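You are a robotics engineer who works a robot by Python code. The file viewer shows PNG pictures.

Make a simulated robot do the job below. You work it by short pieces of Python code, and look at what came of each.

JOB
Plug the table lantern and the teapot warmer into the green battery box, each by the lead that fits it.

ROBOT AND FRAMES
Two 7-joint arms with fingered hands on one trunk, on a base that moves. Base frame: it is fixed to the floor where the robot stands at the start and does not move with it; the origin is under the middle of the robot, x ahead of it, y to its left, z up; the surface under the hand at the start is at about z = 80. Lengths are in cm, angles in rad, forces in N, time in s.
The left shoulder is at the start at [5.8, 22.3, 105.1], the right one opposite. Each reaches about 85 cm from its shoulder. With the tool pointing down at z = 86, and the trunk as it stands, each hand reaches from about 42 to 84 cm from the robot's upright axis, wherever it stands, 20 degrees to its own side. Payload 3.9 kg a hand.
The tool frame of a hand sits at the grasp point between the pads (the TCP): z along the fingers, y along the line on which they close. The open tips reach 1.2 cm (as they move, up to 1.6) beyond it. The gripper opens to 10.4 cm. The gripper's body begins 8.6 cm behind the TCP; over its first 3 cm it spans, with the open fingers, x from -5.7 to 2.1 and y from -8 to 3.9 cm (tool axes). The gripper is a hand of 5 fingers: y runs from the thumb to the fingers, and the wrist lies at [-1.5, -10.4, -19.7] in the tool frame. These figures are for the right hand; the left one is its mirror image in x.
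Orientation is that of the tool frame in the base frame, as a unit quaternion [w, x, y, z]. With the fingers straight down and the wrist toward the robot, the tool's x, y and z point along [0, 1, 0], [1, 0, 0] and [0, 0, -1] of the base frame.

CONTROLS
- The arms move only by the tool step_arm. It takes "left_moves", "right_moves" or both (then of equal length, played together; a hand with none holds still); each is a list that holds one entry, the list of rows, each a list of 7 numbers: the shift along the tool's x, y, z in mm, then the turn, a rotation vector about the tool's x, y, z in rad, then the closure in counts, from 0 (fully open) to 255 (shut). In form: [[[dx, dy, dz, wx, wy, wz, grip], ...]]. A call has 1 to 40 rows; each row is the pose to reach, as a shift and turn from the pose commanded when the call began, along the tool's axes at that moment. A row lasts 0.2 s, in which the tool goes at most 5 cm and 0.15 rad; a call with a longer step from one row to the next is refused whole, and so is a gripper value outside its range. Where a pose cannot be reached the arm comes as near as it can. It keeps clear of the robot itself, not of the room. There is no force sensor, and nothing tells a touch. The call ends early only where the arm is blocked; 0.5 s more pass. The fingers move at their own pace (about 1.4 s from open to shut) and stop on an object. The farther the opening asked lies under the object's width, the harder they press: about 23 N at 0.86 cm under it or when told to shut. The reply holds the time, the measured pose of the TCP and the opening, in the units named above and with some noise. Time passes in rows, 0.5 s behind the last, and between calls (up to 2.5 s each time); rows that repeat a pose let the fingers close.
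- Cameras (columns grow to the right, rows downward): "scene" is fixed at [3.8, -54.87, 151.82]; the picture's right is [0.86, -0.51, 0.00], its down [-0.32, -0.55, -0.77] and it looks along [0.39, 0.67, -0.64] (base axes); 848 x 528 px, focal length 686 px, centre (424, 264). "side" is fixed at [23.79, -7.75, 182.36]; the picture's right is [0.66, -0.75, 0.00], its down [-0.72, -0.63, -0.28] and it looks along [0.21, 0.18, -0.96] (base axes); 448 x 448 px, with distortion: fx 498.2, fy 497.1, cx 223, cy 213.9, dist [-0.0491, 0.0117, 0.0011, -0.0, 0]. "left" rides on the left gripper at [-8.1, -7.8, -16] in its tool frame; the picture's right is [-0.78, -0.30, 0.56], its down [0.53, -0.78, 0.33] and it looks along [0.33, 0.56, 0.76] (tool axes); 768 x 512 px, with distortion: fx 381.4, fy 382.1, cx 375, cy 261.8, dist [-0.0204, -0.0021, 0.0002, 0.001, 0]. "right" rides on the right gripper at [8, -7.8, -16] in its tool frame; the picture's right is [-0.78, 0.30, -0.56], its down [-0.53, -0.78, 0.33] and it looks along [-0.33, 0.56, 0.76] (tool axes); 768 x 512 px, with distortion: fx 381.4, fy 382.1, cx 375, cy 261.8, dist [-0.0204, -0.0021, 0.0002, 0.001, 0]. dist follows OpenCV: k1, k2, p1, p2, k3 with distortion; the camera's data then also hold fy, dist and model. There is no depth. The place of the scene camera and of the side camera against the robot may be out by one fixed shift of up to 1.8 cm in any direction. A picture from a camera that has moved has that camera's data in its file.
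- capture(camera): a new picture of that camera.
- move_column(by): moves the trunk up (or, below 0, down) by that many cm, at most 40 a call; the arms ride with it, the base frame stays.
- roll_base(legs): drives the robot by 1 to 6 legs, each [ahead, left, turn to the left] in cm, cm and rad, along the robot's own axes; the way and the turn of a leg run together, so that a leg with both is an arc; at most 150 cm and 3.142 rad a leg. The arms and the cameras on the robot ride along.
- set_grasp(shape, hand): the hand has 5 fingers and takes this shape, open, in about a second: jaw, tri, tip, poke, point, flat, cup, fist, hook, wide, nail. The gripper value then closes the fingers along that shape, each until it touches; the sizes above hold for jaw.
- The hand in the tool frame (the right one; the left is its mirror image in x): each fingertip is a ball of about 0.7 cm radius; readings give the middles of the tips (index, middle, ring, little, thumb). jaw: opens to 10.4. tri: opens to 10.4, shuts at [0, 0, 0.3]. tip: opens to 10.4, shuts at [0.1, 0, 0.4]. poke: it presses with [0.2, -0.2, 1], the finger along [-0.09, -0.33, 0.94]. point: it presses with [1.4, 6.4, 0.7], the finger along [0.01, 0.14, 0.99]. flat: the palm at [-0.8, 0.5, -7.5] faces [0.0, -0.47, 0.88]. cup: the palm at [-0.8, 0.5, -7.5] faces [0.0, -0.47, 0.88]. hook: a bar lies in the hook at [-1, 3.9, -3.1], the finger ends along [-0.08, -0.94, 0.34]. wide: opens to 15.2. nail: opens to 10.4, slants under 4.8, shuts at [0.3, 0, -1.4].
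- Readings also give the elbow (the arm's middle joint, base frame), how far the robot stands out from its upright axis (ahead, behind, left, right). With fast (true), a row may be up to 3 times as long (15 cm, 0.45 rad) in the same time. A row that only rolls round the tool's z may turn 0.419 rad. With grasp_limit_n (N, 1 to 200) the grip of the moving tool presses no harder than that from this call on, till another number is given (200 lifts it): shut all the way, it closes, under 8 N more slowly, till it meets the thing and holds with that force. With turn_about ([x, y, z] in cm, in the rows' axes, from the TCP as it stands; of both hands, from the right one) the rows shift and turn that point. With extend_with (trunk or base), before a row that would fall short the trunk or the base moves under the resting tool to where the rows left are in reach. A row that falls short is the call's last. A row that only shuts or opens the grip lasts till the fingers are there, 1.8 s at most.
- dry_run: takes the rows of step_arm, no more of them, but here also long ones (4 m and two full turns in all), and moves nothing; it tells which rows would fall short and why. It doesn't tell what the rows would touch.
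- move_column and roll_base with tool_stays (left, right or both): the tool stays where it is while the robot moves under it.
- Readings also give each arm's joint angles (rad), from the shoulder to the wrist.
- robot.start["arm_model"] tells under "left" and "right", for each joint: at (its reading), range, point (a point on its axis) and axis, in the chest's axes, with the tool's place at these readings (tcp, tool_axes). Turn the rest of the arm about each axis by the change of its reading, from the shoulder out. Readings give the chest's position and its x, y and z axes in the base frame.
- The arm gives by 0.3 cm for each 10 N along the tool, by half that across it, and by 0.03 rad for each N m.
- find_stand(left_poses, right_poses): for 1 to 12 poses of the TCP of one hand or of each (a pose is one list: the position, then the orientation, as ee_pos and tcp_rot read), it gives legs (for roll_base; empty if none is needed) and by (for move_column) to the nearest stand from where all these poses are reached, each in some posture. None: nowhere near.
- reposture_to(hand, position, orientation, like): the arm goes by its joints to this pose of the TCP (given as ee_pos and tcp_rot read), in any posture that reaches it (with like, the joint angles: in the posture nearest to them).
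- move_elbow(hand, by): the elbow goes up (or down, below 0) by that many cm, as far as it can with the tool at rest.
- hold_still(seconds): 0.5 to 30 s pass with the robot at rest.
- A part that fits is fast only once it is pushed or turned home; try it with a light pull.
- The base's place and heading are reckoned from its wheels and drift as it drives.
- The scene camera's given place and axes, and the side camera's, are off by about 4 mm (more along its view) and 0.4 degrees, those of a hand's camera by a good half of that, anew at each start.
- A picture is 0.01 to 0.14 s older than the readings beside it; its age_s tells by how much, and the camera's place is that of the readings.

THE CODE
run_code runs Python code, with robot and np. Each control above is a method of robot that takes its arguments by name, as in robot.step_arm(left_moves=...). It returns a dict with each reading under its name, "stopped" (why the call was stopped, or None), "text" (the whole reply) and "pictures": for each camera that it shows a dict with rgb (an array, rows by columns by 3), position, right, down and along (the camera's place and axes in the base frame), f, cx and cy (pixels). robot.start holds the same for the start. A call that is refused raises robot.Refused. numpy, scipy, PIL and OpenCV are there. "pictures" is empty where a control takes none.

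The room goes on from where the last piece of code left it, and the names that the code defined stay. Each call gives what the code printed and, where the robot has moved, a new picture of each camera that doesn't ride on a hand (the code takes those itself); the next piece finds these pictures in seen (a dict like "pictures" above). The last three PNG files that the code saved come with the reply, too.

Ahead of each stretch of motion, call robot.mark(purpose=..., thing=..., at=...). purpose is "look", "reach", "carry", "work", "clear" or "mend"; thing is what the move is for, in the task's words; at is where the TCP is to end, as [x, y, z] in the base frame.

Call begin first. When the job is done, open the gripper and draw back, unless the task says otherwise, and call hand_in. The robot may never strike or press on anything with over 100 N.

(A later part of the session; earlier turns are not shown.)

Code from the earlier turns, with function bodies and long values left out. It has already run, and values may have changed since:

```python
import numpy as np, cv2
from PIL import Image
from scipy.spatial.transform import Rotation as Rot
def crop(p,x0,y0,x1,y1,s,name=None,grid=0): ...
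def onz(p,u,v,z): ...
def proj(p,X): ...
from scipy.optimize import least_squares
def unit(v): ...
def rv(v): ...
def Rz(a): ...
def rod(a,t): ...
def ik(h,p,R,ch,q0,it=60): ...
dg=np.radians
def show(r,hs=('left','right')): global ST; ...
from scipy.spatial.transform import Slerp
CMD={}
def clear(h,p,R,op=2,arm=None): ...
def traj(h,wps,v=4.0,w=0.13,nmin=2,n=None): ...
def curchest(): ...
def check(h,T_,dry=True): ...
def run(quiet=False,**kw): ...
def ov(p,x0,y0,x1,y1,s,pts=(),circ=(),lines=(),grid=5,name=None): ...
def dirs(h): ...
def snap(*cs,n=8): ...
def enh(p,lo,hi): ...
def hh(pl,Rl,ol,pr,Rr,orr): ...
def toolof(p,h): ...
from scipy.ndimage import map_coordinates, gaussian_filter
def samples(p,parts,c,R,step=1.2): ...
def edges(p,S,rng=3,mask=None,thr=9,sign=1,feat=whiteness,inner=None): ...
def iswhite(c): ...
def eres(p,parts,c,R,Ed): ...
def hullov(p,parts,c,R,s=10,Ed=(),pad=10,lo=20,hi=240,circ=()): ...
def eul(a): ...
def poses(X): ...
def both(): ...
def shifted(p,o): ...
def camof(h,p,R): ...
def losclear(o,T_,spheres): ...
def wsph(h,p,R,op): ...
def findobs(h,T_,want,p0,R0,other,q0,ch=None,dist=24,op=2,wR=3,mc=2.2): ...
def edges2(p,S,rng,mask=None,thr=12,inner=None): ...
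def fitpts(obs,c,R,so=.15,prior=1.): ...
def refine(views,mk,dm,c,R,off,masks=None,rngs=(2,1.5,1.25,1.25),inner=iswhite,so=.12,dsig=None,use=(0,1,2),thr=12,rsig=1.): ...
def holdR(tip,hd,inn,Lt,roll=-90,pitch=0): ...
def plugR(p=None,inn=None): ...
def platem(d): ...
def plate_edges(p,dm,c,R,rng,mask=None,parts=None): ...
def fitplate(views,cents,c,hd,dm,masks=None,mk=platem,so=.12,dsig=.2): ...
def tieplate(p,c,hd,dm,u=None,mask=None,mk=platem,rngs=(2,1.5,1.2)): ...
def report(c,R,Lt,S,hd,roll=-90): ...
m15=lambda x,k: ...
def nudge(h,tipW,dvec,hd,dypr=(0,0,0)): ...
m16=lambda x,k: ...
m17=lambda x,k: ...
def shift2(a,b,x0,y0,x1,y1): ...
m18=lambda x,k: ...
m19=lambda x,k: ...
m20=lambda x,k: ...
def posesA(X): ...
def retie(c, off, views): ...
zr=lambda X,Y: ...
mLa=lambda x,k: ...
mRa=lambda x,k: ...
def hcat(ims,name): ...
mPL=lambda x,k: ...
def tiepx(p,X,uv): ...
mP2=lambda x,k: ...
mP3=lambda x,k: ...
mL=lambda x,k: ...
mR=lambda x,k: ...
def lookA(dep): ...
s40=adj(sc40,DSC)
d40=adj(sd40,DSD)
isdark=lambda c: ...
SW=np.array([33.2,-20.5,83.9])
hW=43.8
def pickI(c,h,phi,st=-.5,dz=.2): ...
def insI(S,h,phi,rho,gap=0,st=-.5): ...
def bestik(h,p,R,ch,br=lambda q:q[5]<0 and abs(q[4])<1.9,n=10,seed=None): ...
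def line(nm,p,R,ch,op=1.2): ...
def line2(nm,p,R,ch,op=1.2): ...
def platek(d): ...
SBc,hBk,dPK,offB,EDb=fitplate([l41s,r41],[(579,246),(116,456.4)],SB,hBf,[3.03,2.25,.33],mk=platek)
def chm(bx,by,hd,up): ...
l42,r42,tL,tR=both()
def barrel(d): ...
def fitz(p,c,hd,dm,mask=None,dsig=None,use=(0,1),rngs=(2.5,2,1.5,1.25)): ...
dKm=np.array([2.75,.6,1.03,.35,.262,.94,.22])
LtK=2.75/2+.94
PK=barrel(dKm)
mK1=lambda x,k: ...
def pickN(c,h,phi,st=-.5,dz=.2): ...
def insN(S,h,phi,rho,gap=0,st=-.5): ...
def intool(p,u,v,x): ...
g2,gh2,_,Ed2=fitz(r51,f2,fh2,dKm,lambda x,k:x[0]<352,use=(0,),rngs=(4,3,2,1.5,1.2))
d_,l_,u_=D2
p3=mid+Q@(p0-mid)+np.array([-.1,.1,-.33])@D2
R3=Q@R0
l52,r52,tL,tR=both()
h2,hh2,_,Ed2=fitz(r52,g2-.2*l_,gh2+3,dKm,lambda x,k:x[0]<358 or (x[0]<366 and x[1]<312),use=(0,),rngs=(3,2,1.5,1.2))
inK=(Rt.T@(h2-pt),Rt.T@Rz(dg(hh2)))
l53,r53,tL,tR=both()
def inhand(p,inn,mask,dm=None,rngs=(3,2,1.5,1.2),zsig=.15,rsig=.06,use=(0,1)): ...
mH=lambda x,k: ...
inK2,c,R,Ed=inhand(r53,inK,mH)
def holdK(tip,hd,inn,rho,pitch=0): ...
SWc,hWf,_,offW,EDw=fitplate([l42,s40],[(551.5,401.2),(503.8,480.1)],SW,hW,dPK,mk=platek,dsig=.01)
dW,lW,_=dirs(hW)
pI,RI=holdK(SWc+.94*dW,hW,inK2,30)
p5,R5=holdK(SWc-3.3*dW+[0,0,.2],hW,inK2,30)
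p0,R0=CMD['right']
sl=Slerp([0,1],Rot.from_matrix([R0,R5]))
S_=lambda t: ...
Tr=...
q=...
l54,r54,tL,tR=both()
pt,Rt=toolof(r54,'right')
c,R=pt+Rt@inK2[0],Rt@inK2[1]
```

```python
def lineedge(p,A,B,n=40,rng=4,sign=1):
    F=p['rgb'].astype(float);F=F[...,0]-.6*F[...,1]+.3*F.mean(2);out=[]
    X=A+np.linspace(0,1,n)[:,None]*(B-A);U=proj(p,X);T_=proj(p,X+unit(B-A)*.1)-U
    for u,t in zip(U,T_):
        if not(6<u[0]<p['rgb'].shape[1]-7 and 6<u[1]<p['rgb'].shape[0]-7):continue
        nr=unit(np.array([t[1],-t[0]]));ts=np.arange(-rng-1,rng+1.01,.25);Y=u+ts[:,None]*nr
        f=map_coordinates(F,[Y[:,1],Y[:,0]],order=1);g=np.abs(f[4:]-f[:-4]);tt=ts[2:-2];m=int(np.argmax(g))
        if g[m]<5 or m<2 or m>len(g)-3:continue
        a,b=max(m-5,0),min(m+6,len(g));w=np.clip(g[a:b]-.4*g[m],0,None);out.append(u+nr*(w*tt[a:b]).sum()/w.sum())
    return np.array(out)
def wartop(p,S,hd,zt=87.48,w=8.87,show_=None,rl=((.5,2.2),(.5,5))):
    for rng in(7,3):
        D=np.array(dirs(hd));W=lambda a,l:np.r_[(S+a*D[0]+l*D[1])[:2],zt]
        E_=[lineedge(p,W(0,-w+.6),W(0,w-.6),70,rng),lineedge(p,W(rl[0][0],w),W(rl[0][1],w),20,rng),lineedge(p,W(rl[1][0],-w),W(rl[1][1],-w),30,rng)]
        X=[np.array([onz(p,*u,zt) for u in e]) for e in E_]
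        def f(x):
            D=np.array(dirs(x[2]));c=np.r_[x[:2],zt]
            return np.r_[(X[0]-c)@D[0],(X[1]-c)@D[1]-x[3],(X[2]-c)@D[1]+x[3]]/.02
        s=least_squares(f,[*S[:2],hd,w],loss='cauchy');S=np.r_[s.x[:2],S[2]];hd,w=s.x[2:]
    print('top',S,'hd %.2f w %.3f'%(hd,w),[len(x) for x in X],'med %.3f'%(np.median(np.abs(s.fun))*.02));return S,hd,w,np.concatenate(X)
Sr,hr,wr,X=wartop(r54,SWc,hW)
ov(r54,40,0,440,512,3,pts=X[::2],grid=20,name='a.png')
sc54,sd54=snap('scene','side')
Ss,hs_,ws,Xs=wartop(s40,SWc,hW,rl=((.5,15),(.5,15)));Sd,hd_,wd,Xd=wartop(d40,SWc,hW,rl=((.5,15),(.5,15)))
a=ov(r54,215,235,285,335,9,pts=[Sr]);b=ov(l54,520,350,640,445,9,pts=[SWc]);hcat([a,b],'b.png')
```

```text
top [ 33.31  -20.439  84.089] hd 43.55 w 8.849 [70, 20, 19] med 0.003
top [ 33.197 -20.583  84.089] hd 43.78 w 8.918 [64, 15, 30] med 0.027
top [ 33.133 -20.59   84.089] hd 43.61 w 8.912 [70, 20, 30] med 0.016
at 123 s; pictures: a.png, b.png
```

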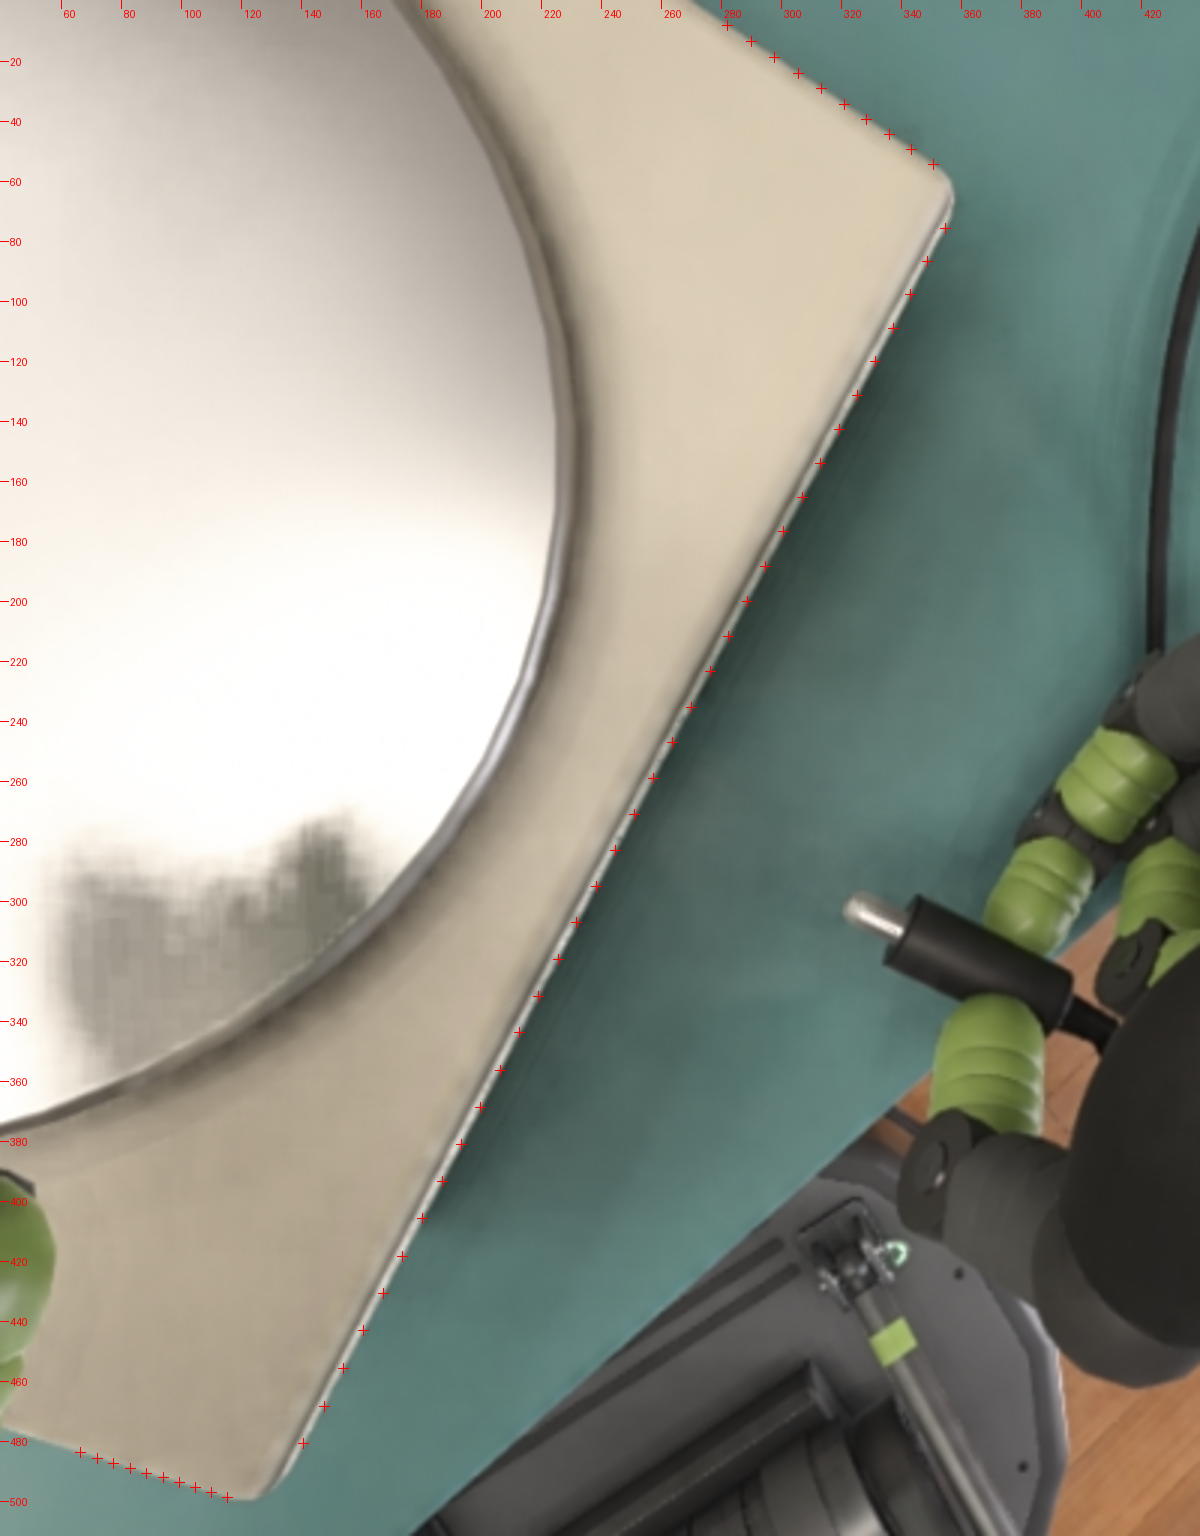

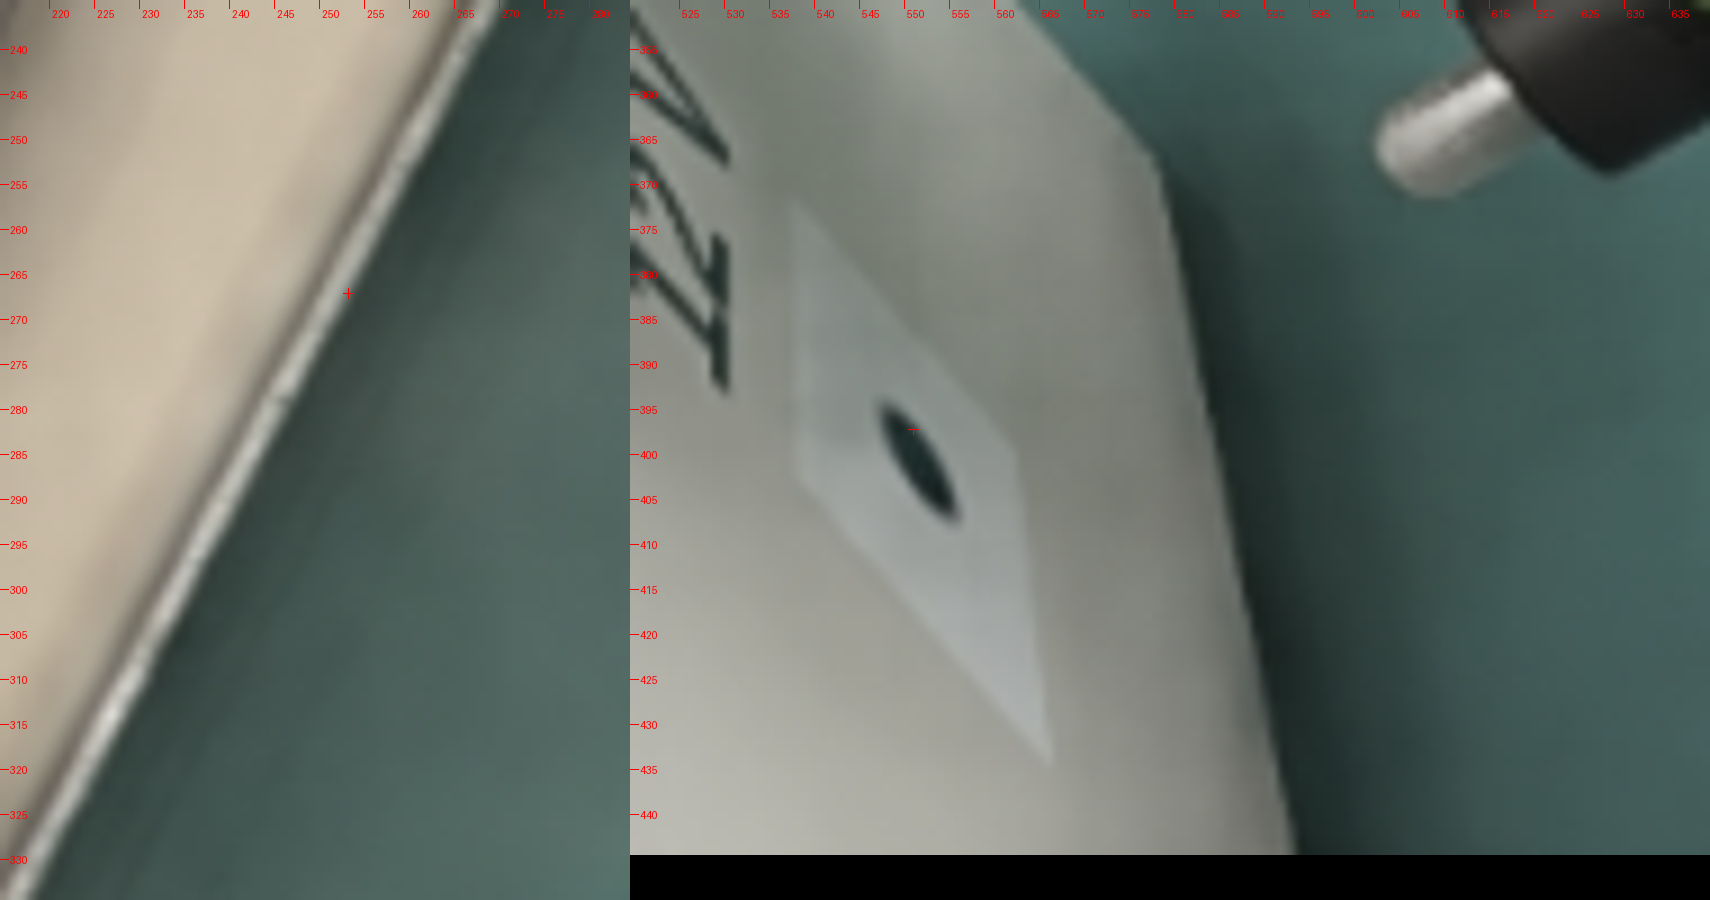

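```python
SWk=np.array([33.31,-20.44,83.92]);hW=43.6;dW,lW,_=dirs(hW)
def holepx(p,u0,rad=10):
    g=p['rgb'].astype(float).mean(2);x0,y0=int(u0[0]),int(u0[1]);W=g[y0-rad:y0+rad+1,x0-rad:x0+rad+1];bg=np.median(W);w=np.clip((bg-W)/(bg-W.min())-.25,0,.6)
    yy,xx=np.mgrid[-rad:rad+1,-rad:rad+1];return np.array([x0+(w*xx).sum()/w.sum(),y0+(w*yy).sum()/w.sum()])
uH=holepx(l54,(551.5,401));print(uH)
l54s=tiepx(l54,SWk,uH);r54s=shifted(r54,Sr-np.r_[SWk[:2],Sr[2]])
def fitK(views,c,R,masks,so=.03,use=(0,1),rngs=(3,2,1.5,1.25)):
    c,R,off,ED,_=refine(views,barrel,dKm,c,R,np.zeros((len(views),3)),masks,rngs=rngs,inner=isdark,so=so,use=use,rsig=.5)
    return c,R,off,ED
def repK(c,R,S,hd):
    D=np.array(dirs(hd));ax=D@R[:,0];e=D@(c+LtK*R[:,0]-S);yp=np.degrees([np.arctan2(ax[1],ax[0]),-np.arcsin(ax[2])])
    print('tip ahead,left,up',e,'yaw,pitch(down+)',yp);return e,yp
pt,Rt=toolof(r54,'right');c,R=pt+Rt@inK2[0],Rt@inK2[1]
c,R,off=fitpts([(l54s,[LtK-.26,0,0],(608.5,365.3)),(l54s,[-2.405,0,0],(687.5,314.5)),(r54s,[LtK-.26,0,0],(326,303.5)),(r54s,[-2.405,0,0],(409.5,344))],c,R,so=.03)
mLk=lambda x,k:(x[0]<620 and k==0) or (k==0 and x[1]>352 and x[0]<650) or (k==1 and 672<x[0]<686)
c,R,off,ED=fitK([l54s,r54s],c,R,[mLk,mH])
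e,yp=repK(c,R,SWk,hW)
hcat([hullov(l54s,PK,c,R,s=9,pad=10,lo=0,hi=160,Ed=ED[0]),hullov(r54s,PK,c+off[1],R,s=9,pad=10,lo=0,hi=200,Ed=ED[1])],'a.png')
inK3=(Rt.T@(c+off[1]-pt+Sr*[1,1,0]-SWk*[1,1,0]),Rt.T@R);print(inK3[0],inK3[1][:,0])
```

```text
[551.571 400.799]
pts c [ 29.214 -24.319  84.523] [43.641  6.774 30.47 ] [-0.006  0.001  0.001] max 1.06
fit c [ 29.184 -24.369  84.453] ypr [43.115  5.32  34.41 ] off [ 0.     0.014 -0.014] n [64, 87] med 0.1 sig [0.023 0.017 0.016] [1.521 1.495 0.273] dims []
tip ahead,left,up [-3.393 -0.019  0.318] yaw,pitch(down+) [-0.485  5.32 ]
[ 0.859 -0.141 -1.142] [0.98  0.004 0.198]
at 123 s; pictures: a.png
```

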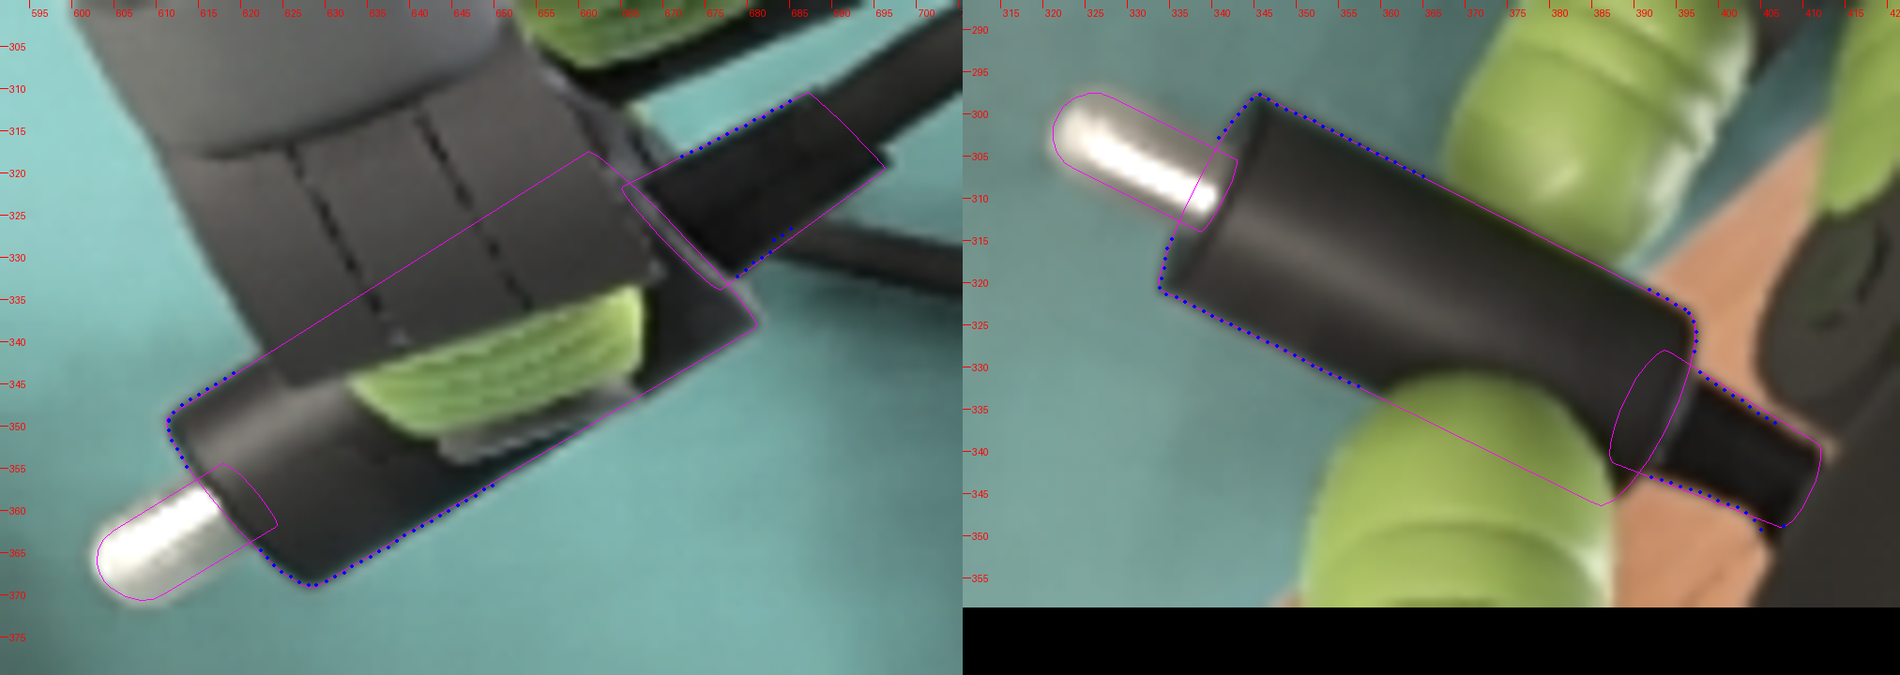

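```python
tipW=c+LtK*R[:,0]
p,Rn=nudge('right',tipW,[-e[0]-.3,-e[1],-e[2]],hW,(-yp[0],-yp[1],0))
robot.mark(purpose='carry',thing='black plug into the 12 V socket of the teapot warmer',at=list(p))
r=run(right=traj('right',[(p,Rn,255)],n=5))
def lookW(inn,uH_=None,mL=None,mR=None,fit=True,S=None):
    global Sr
    l,r,tL,tR=both();pt,Rt=toolof(r,'right')
    Sr,hr,wr,X=wartop(r,SWk,hW)
    sh=shift2(l54,l,505,335,535,400);print('left shift of label',sh)
    ls=tiepx(l,SWk,uH+sh[0]);rs=shifted(r,(Sr-SWk)*[1,1,0])
    c,R=pt+Rt@inn[0]-(Sr-SWk)*[1,1,0],Rt@inn[1]
    hcat([hullov(ls,PK,c,R,s=8,pad=20,lo=0,hi=170),hullov(rs,PK,c,R,s=8,pad=20,lo=0,hi=220)],'a.png')
    repK(c,R,SWk,hW);return l,r,ls,rs,c,R
l55,r55,l55s,r55s,c,R=lookW(inK3)
```

```text
t 124.6 stopped None
right [30.67, -22.35, 82.58] [-0.278, 0.9, 0.336, -0.006] open 0.77 
  tips [[0.3, 0.94, -1.32], [-0.86, -0.48, -5.46], [-2.46, -0.62, -6.08], [-3.58, -0.71, -6.61], [0.26, -1.32, -1.55]] 
  q [1.25, 1.141, -1.173, 2.103, 1.234, -1.536, 2.007] elbow [11.59, -52.33, 102.28]
right err [0.076 0.015 0.109] rot [ 3.  2. -4.] mrad open 0.77
Traceback (most recent call last):
  File "code127", line 15, in <module>
    l55,r55,l55s,r55s,c,R=lookW(inK3)
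                          ~~~~~^^^^^^
  File "code127", line 9, in lookW
    Sr,hr,wr,X=wartop(r,SWk,hW)
               ~~~~~~^^^^^^^^^^
  File "code125", line 20, in wartop
    s=least_squares(f,[*S[:2],hd,w],loss='cauchy');S=np.r_[s.x[:2],S[2]];hd,w=s.x[2:]
  File "code125", line 19, in f
    return np.r_[(X[0]-c)@D[0],(X[1]-c)@D[1]-x[3],(X[2]-c)@D[1]+x[3]]/.02
                                ~~~~^~
ValueError: operands could not be broadcast together with shapes (0,) (3,)
at 125 s; pictures: scene, side
```

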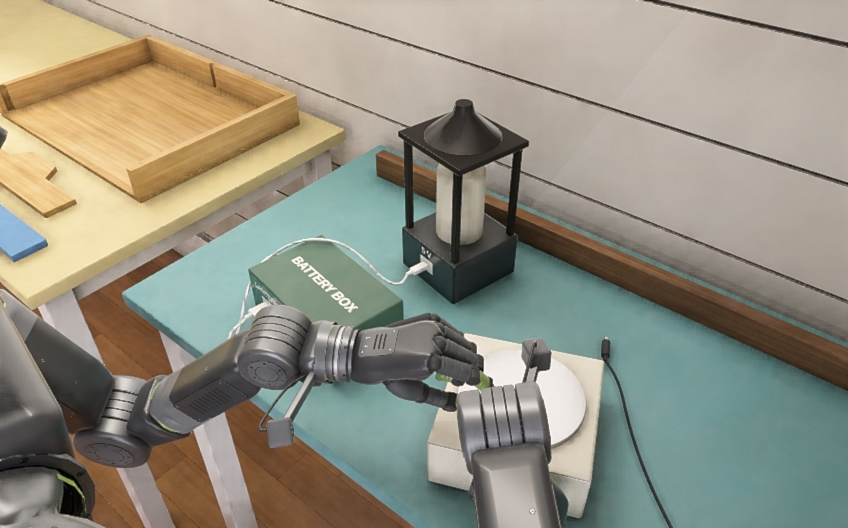

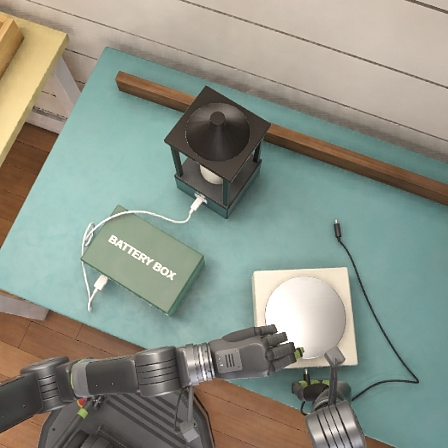

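```python
l55,r55,tL,tR=both()
Image.fromarray(r55['rgb']).save('c.png');crop(l55,500,290,700,450,7,'b.png',grid=10)
```

```text
at 125 s; pictures: c.png, b.png
```

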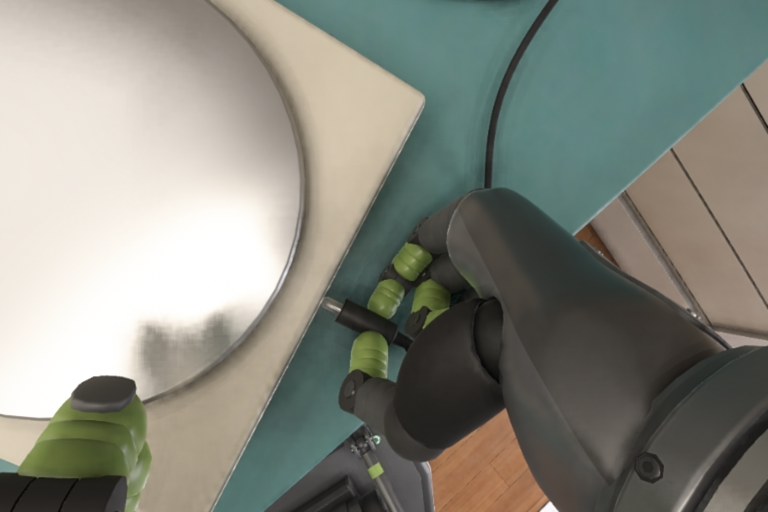

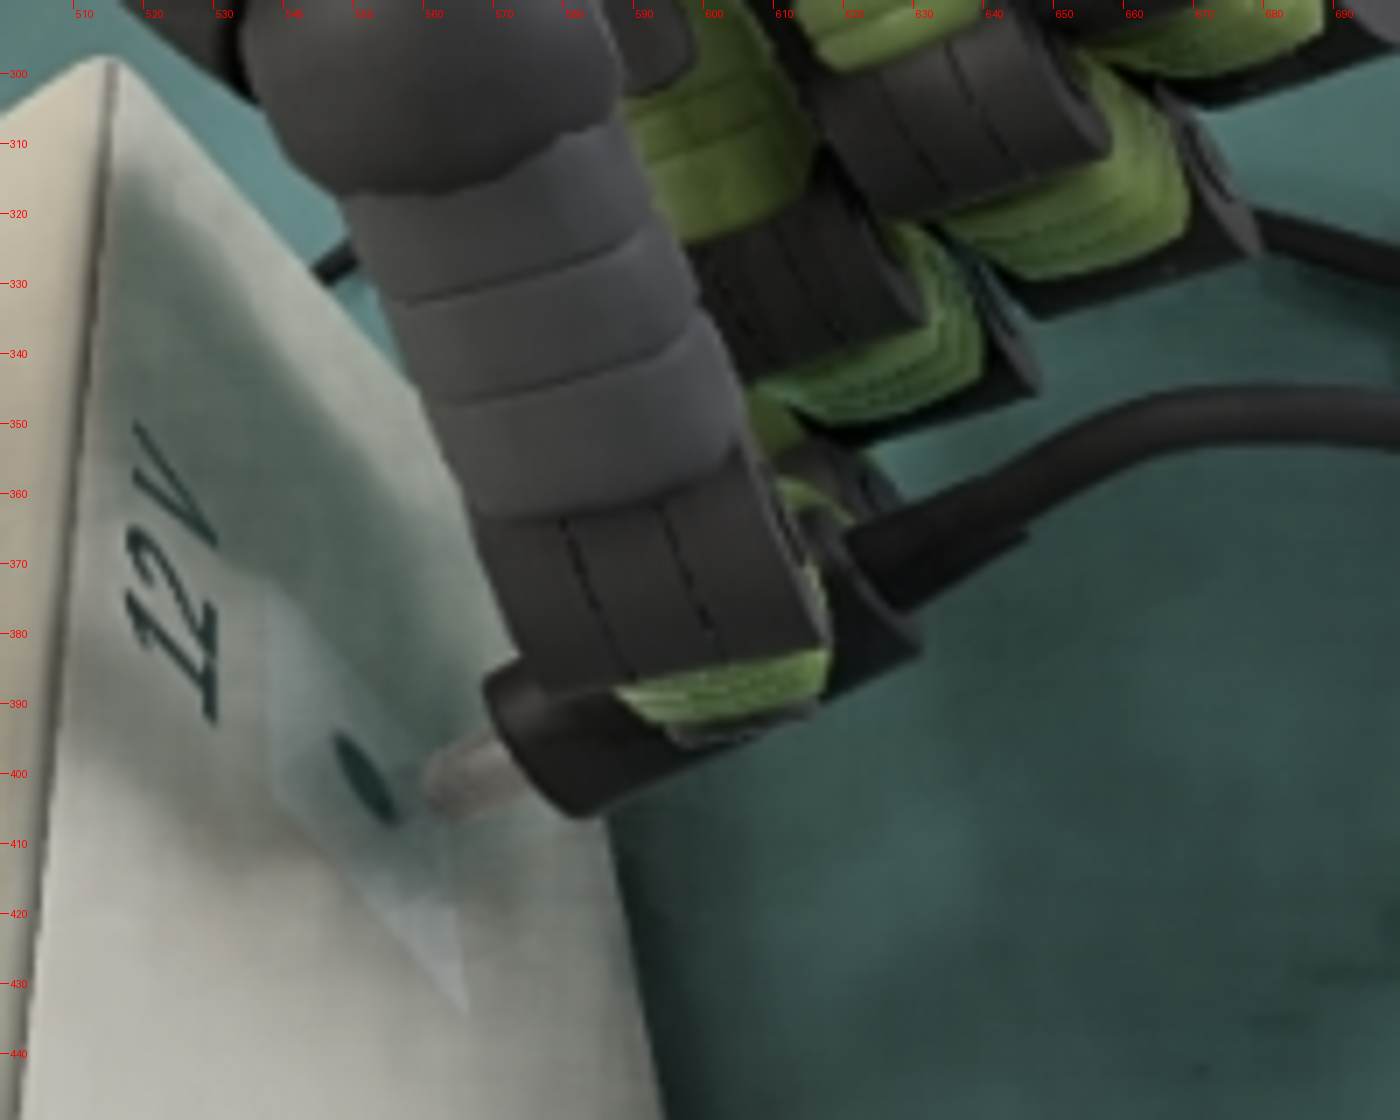

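```python
D=np.array(dirs(hW));print((onz(r55,8,460,87.48)-SWk)@D.T,(onz(r55,17,464,87.48)-SWk)@D.T)
a0=((onz(r55,8,460,87.48)-SWk)@D.T)[0];a1_=((onz(r55,16,464,87.48)-SWk)@D.T)[0]
Sr,hr,wr,X=wartop(r55,SWk,hW,rl=((a1_,a0),(.5,6)))
uH2=holepx(l55,(551.5,401),7);print(uH2,shift2(l54,l55,505,335,535,400))
l55s=tiepx(l55,SWk,uH2);r55s=shifted(r55,(Sr-SWk)*[1,1,0]);pt,Rt=toolof(r55,'right')
c,R=pt+Rt@inK3[0]-(Sr-SWk)*[1,1,0],Rt@inK3[1];repK(c,R,SWk,hW)
mLk=lambda x,k:(k==0 and (x[0]<572 or (x[1]>398 and x[0]<596) or (x[0]>619 and x[1]>381))) or (k==1 and x[0]>630 and x[1]>367)
c,R,off,ED=fitK([l55s,r55s],c,R,[mLk,mH],rngs=(4,3,2,1.5,1.25))
e,yp=repK(c,R,SWk,hW)
hcat([hullov(l55s,PK,c,R,s=9,pad=16,lo=0,hi=130,Ed=ED[0]),hullov(r55s,PK,c+off[1],R,s=9,pad=10,lo=0,hi=200,Ed=ED[1])],'a.png')
print(Rt.T@(c+off[1]-pt+(Sr-SWk)*[1,1,0]),Rt.T@R[:,0])
```

```text
[6.654 8.804 3.56 ] [6.354 8.816 3.56 ]
top [ 33.356 -20.452  83.92 ] hd 43.72 w 8.868 [66, 20, 30] med 0.002
[552.111 401.481] (array([ 0.028, -0.072], dtype=float32), 0.874)
tip ahead,left,up [-0.359  0.012 -0.286] yaw,pitch(down+) [0.184 0.01 ]
fit c [ 31.495 -22.296  83.593] ypr [43.61   1.271 38.352] off [-0.266 -0.061 -0.467] n [57, 82] med 0.14 sig [0.09  0.049 0.063] [4.067 3.985 0.177] dims []
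tip ahead,left,up [-0.28  -0.092 -0.378] yaw,pitch(down+) [0.01  1.271]
[ 0.615  0.078 -0.722] [0.976 0.018 0.215]
at 125 s; pictures: a.png
```

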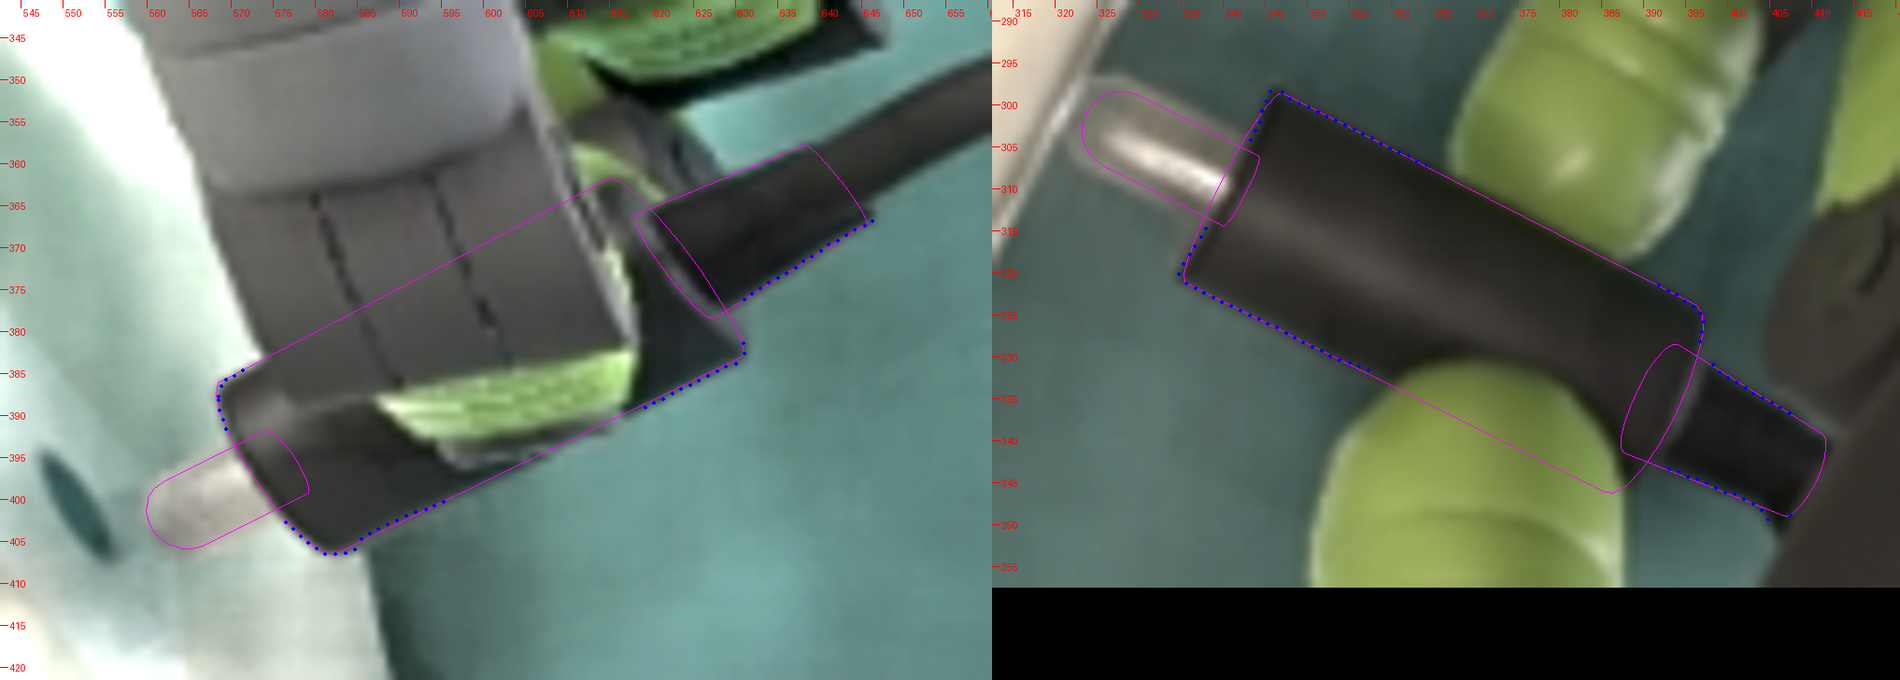

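```python
def fitK(views,c,R,masks,use=(0,1),rngs=(3,2,1.5,1.25)):
    for rng in rngs:
        ED=[edges2(p,[q for q in samples(p,PK,c,R) if q[0] in use],rng,m,10,isdark) for p,m in zip(views,masks)]
        f=lambda x:np.concatenate([eres(p,PK,x[:3],R@rv([0,x[3],x[4]]),Ed)/.4 for p,Ed in zip(views,ED)])
        s=least_squares(f,np.r_[c,0,0],loss='soft_l1');c=s.x[:3];R=R@rv([0,s.x[3],s.x[4]])
    print('fitK n',[len(e) for e in ED],'med %.2f'%(np.median(np.abs(s.fun))*.4));return c,R,ED
c,R=pt+Rt@inK3[0]-(Sr-SWk)*[1,1,0],Rt@inK3[1]
l55s=tiepx(l55,SWk,uH+[.1,0])
c,R,ED=fitK([l55s,r55s],c,R,[mLk,mH])
e,yp=repK(c,R,SWk,hW)
hc=SWk+np.c_[np.zeros(33),.325*np.cos(np.arange(33)*np.pi/16),.325*np.sin(np.arange(33)*np.pi/16)]@D
a=hullov(l55s,PK+[(hc-c)@R],c,R,s=9,pad=10,lo=0,hi=130,Ed=ED[0])
hcat([a,hullov(r55s,PK,c,R,s=9,pad=10,lo=0,hi=200,Ed=ED[1])],'a.png')
print(Rt.T@(c-pt+(Sr-SWk)*[1,1,0]),Rt.T@R[:,0])
```

```text
fitK n [55, 83] med 0.26
tip ahead,left,up [-0.326  0.005 -0.363] yaw,pitch(down+) [-0.074  1.394]
[ 0.887 -0.133 -1.115] [0.976 0.02  0.216]
at 125 s; pictures: a.png
```

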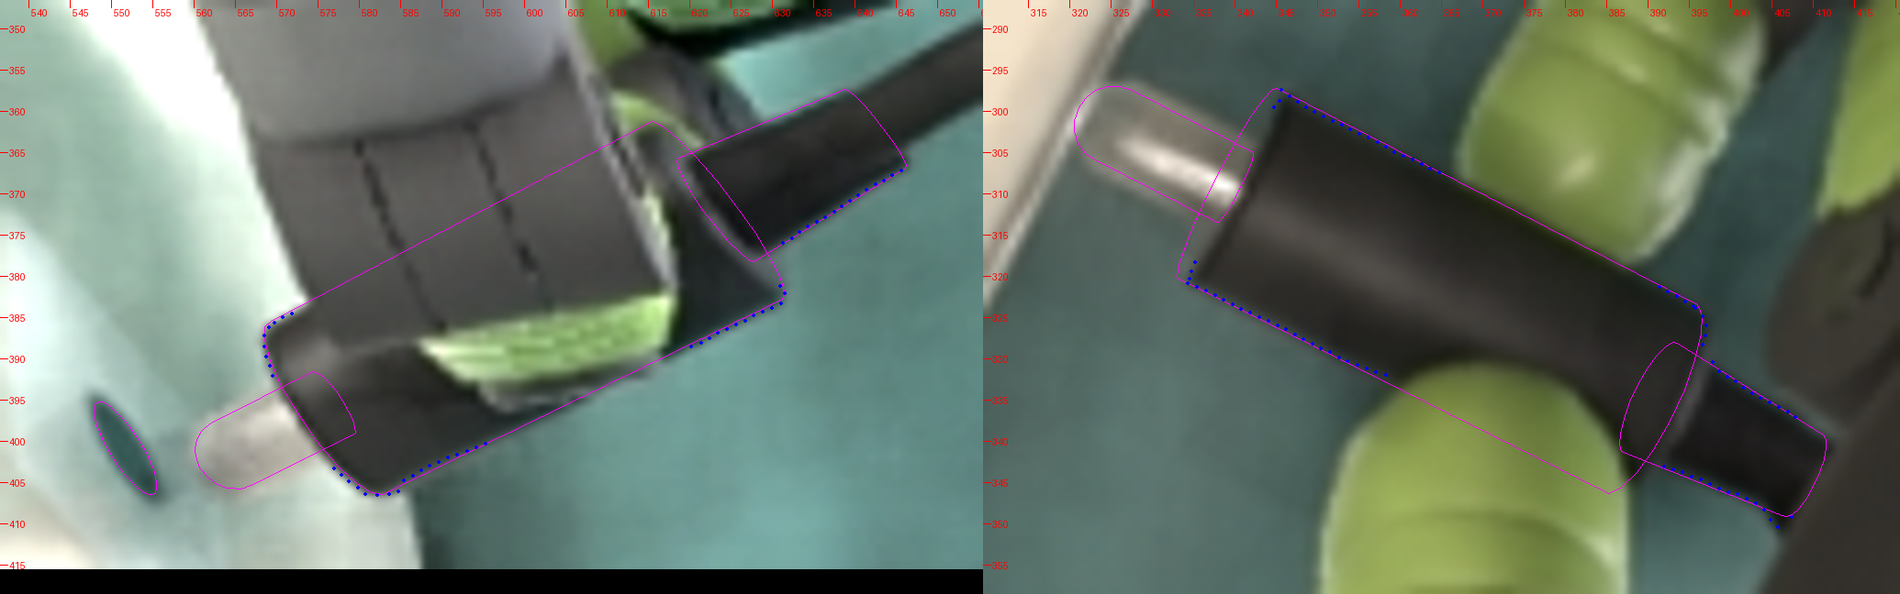

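```python
tipW=c+LtK*R[:,0]
p,Rn=nudge('right',tipW,[.25,0,.35],hW,(0,-1.0,0))
inK4=(Rt.T@(c-pt+(Sr-SWk)*[1,1,0]),Rt.T@R)
r=run(right=traj('right',[(p,Rn,255)],n=2))
def lookW(inn,mL,fit=True,lo=0,hi=130):
    global Sr
    l,r,tL,tR=both();pt,Rt=toolof(r,'right')
    try: Sr,hr,wr,X=wartop(r,SWk,hW,rl=((a1_,a0),(.5,6)))
    except Exception as ex: print('top failed',ex)
    sh=shift2(l55,l,503,345,533,398);print('left shift of label',sh,'corner',shift2(l55,l,490,290,530,330),'lantern',shift2(l55,l,420,270,480,320))
    ls=tiepx(l,SWk,uH+[.1,0]+sh[0]);rs=shifted(r,(Sr-SWk)*[1,1,0])
    c,R=pt+Rt@inn[0]-(Sr-SWk)*[1,1,0],Rt@inn[1];print('by hand:',end=' ');repK(c,R,SWk,hW);ED=[(),()]
    if fit: c,R,ED=fitK([ls,rs],c,R,[mL,mH])
    e,yp=repK(c,R,SWk,hW)
    hcat([hullov(ls,PK+[(hc-c)@R],c,R,s=9,pad=10,lo=lo,hi=hi,Ed=ED[0]),hullov(rs,PK,c,R,s=9,pad=10,lo=0,hi=200,Ed=ED[1])],'a.png')
    crop(enh(l,0,150),535,370,600,420,22,'b.png')
    return l,r,ls,rs,c,R,e,yp
mLk=lambda x,k:(k==0 and (x[0]<567 or (x[1]>396 and x[0]<588) or (x[0]>614 and x[1]>378))) or (k==1 and x[0]>625 and x[1]>364)
l56,r56,l56s,r56s,c,R,e,yp=lookW(inK4,mLk)
```

```text
t 125.3 stopped None
right [30.76, -22.2, 82.85] [-0.278, 0.899, 0.338, 0.0] open 0.77 
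  tips [[0.3, 0.94, -1.32], [-0.86, -0.48, -5.46], [-2.46, -0.62, -6.08], [-3.58, -0.71, -6.61], [0.26, -1.32, -1.55]] 
  q [1.251, 1.138, -1.168, 2.107, 1.229, -1.536, 2.014] elbow [11.41, -52.27, 102.26]
right err [-0.029 -0.021  0.081] rot [-5.  3. -3.] mrad open 0.77
top [ 33.318 -20.336  83.92 ] hd 43.68 w 8.863 [64, 8, 30] med 0.003
left shift of label (array([0.058, 0.233], dtype=float32), 0.974) corner (array([-0.541,  0.809], dtype=float32), 0.938) lantern (array([0.05 , 0.088], dtype=float32), 0.997)
by hand: tip ahead,left,up [-0.023  0.115  0.102] yaw,pitch(down+) [-0.195  0.711]
fitK n [57, 85] med 0.20
tip ahead,left,up [-0.066  0.117  0.016] yaw,pitch(down+) [-0.434  0.779]
at 125 s; pictures: scene, side, a.png, b.png
```

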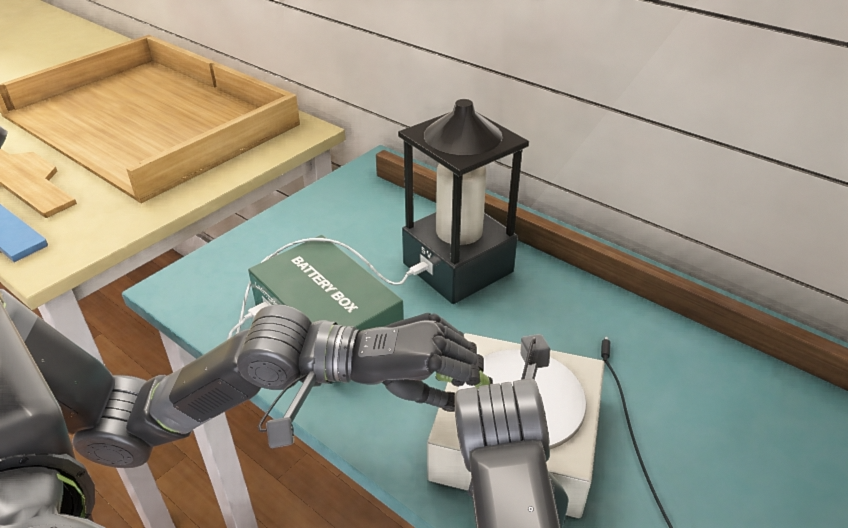

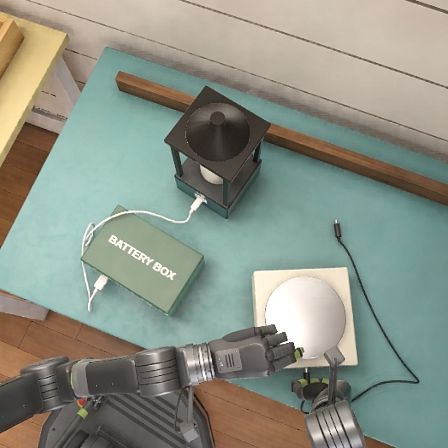

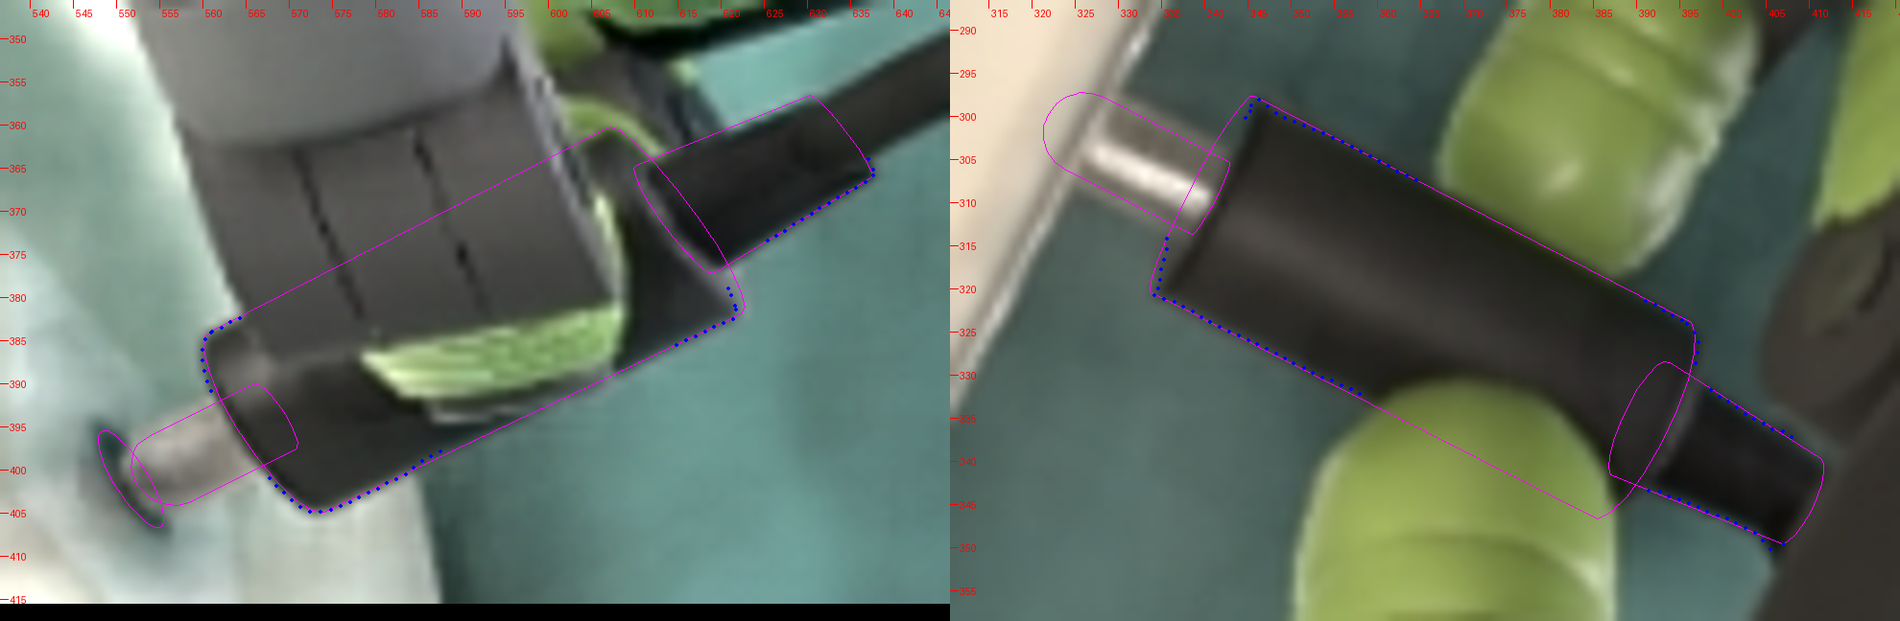

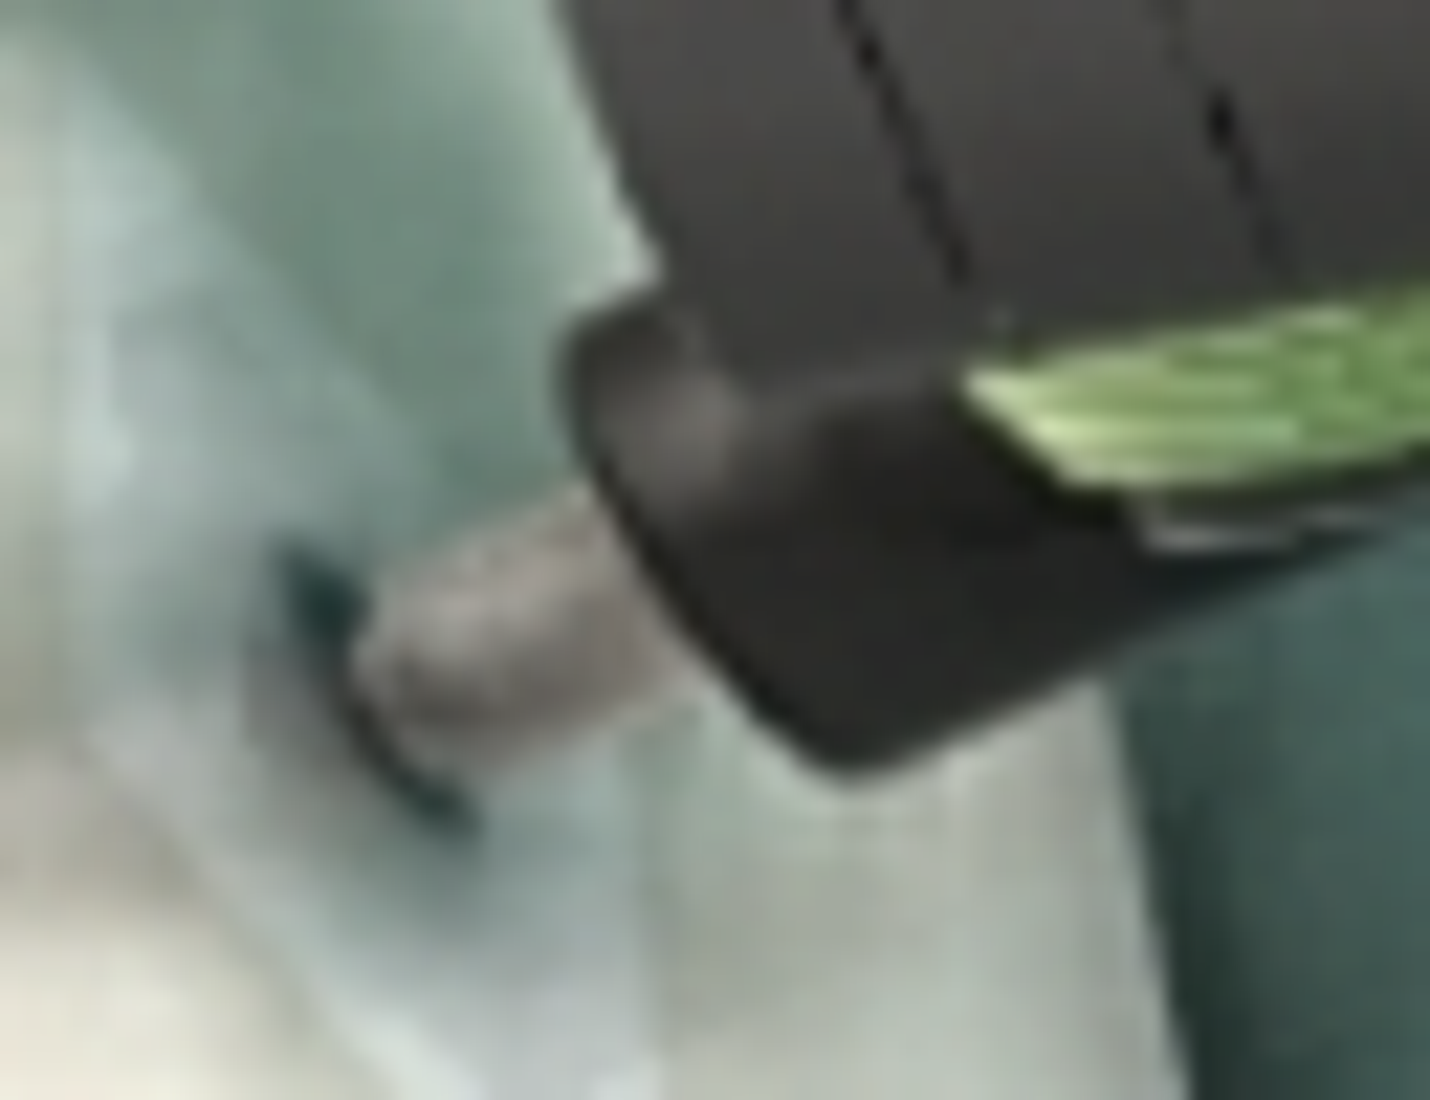

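```python
p0,Rn=CMD['right']
pa=p0+np.array([.08,-.11,-.03])@D;pb=pa+.45*dW
robot.mark(purpose='work',thing='push the black plug into the 12 V socket of the teapot warmer',at=list(pa+1.0*dW))
r=run(right=[(pa,Rn,255),(pa+.2*dW,Rn,255),(pb,Rn,255)])
mLk=lambda x,k:(k==0 and (x[0]<559 or (x[1]>398 and x[0]<580) or (x[0]>609 and x[1]>380))) or (k==1 and x[0]>619 and x[1]>367)
l57,r57,l57s,r57s,c,R,e,yp=lookW(inK4,mLk)
```

```text
t 126.2 stopped None
right [31.23, -21.87, 82.75] [-0.278, 0.899, 0.338, 0.0] open 0.75 
  tips [[0.3, 0.94, -1.32], [-0.86, -0.48, -5.46], [-2.46, -0.62, -6.08], [-3.58, -0.71, -6.61], [0.26, -1.32, -1.55]] 
  q [1.255, 1.121, -1.169, 2.089, 1.225, -1.541, 2.011] elbow [12.03, -51.82, 102.17]
right err [-0.019  0.023  0.011] rot [-5.  3. -3.] mrad open 0.75
top [ 33.321 -20.337  83.92 ] hd 43.74 w 8.989 [61, 20, 30] med 0.003
left shift of label (array([-0.332,  0.649], dtype=float32), 0.892) corner (array([-5.183,  3.721], dtype=float32), 0.769) lantern (array([-0.085,  0.296], dtype=float32), 0.991)
by hand: tip ahead,left,up [ 0.475 -0.037  0.114] yaw,pitch(down+) [-0.115  0.752]
fitK n [19, 69] med 0.16
tip ahead,left,up [ 0.371  0.015 -0.   ] yaw,pitch(down+) [-0.337 -1.802]
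at 126 s; pictures: scene, side, a.png, b.png
```

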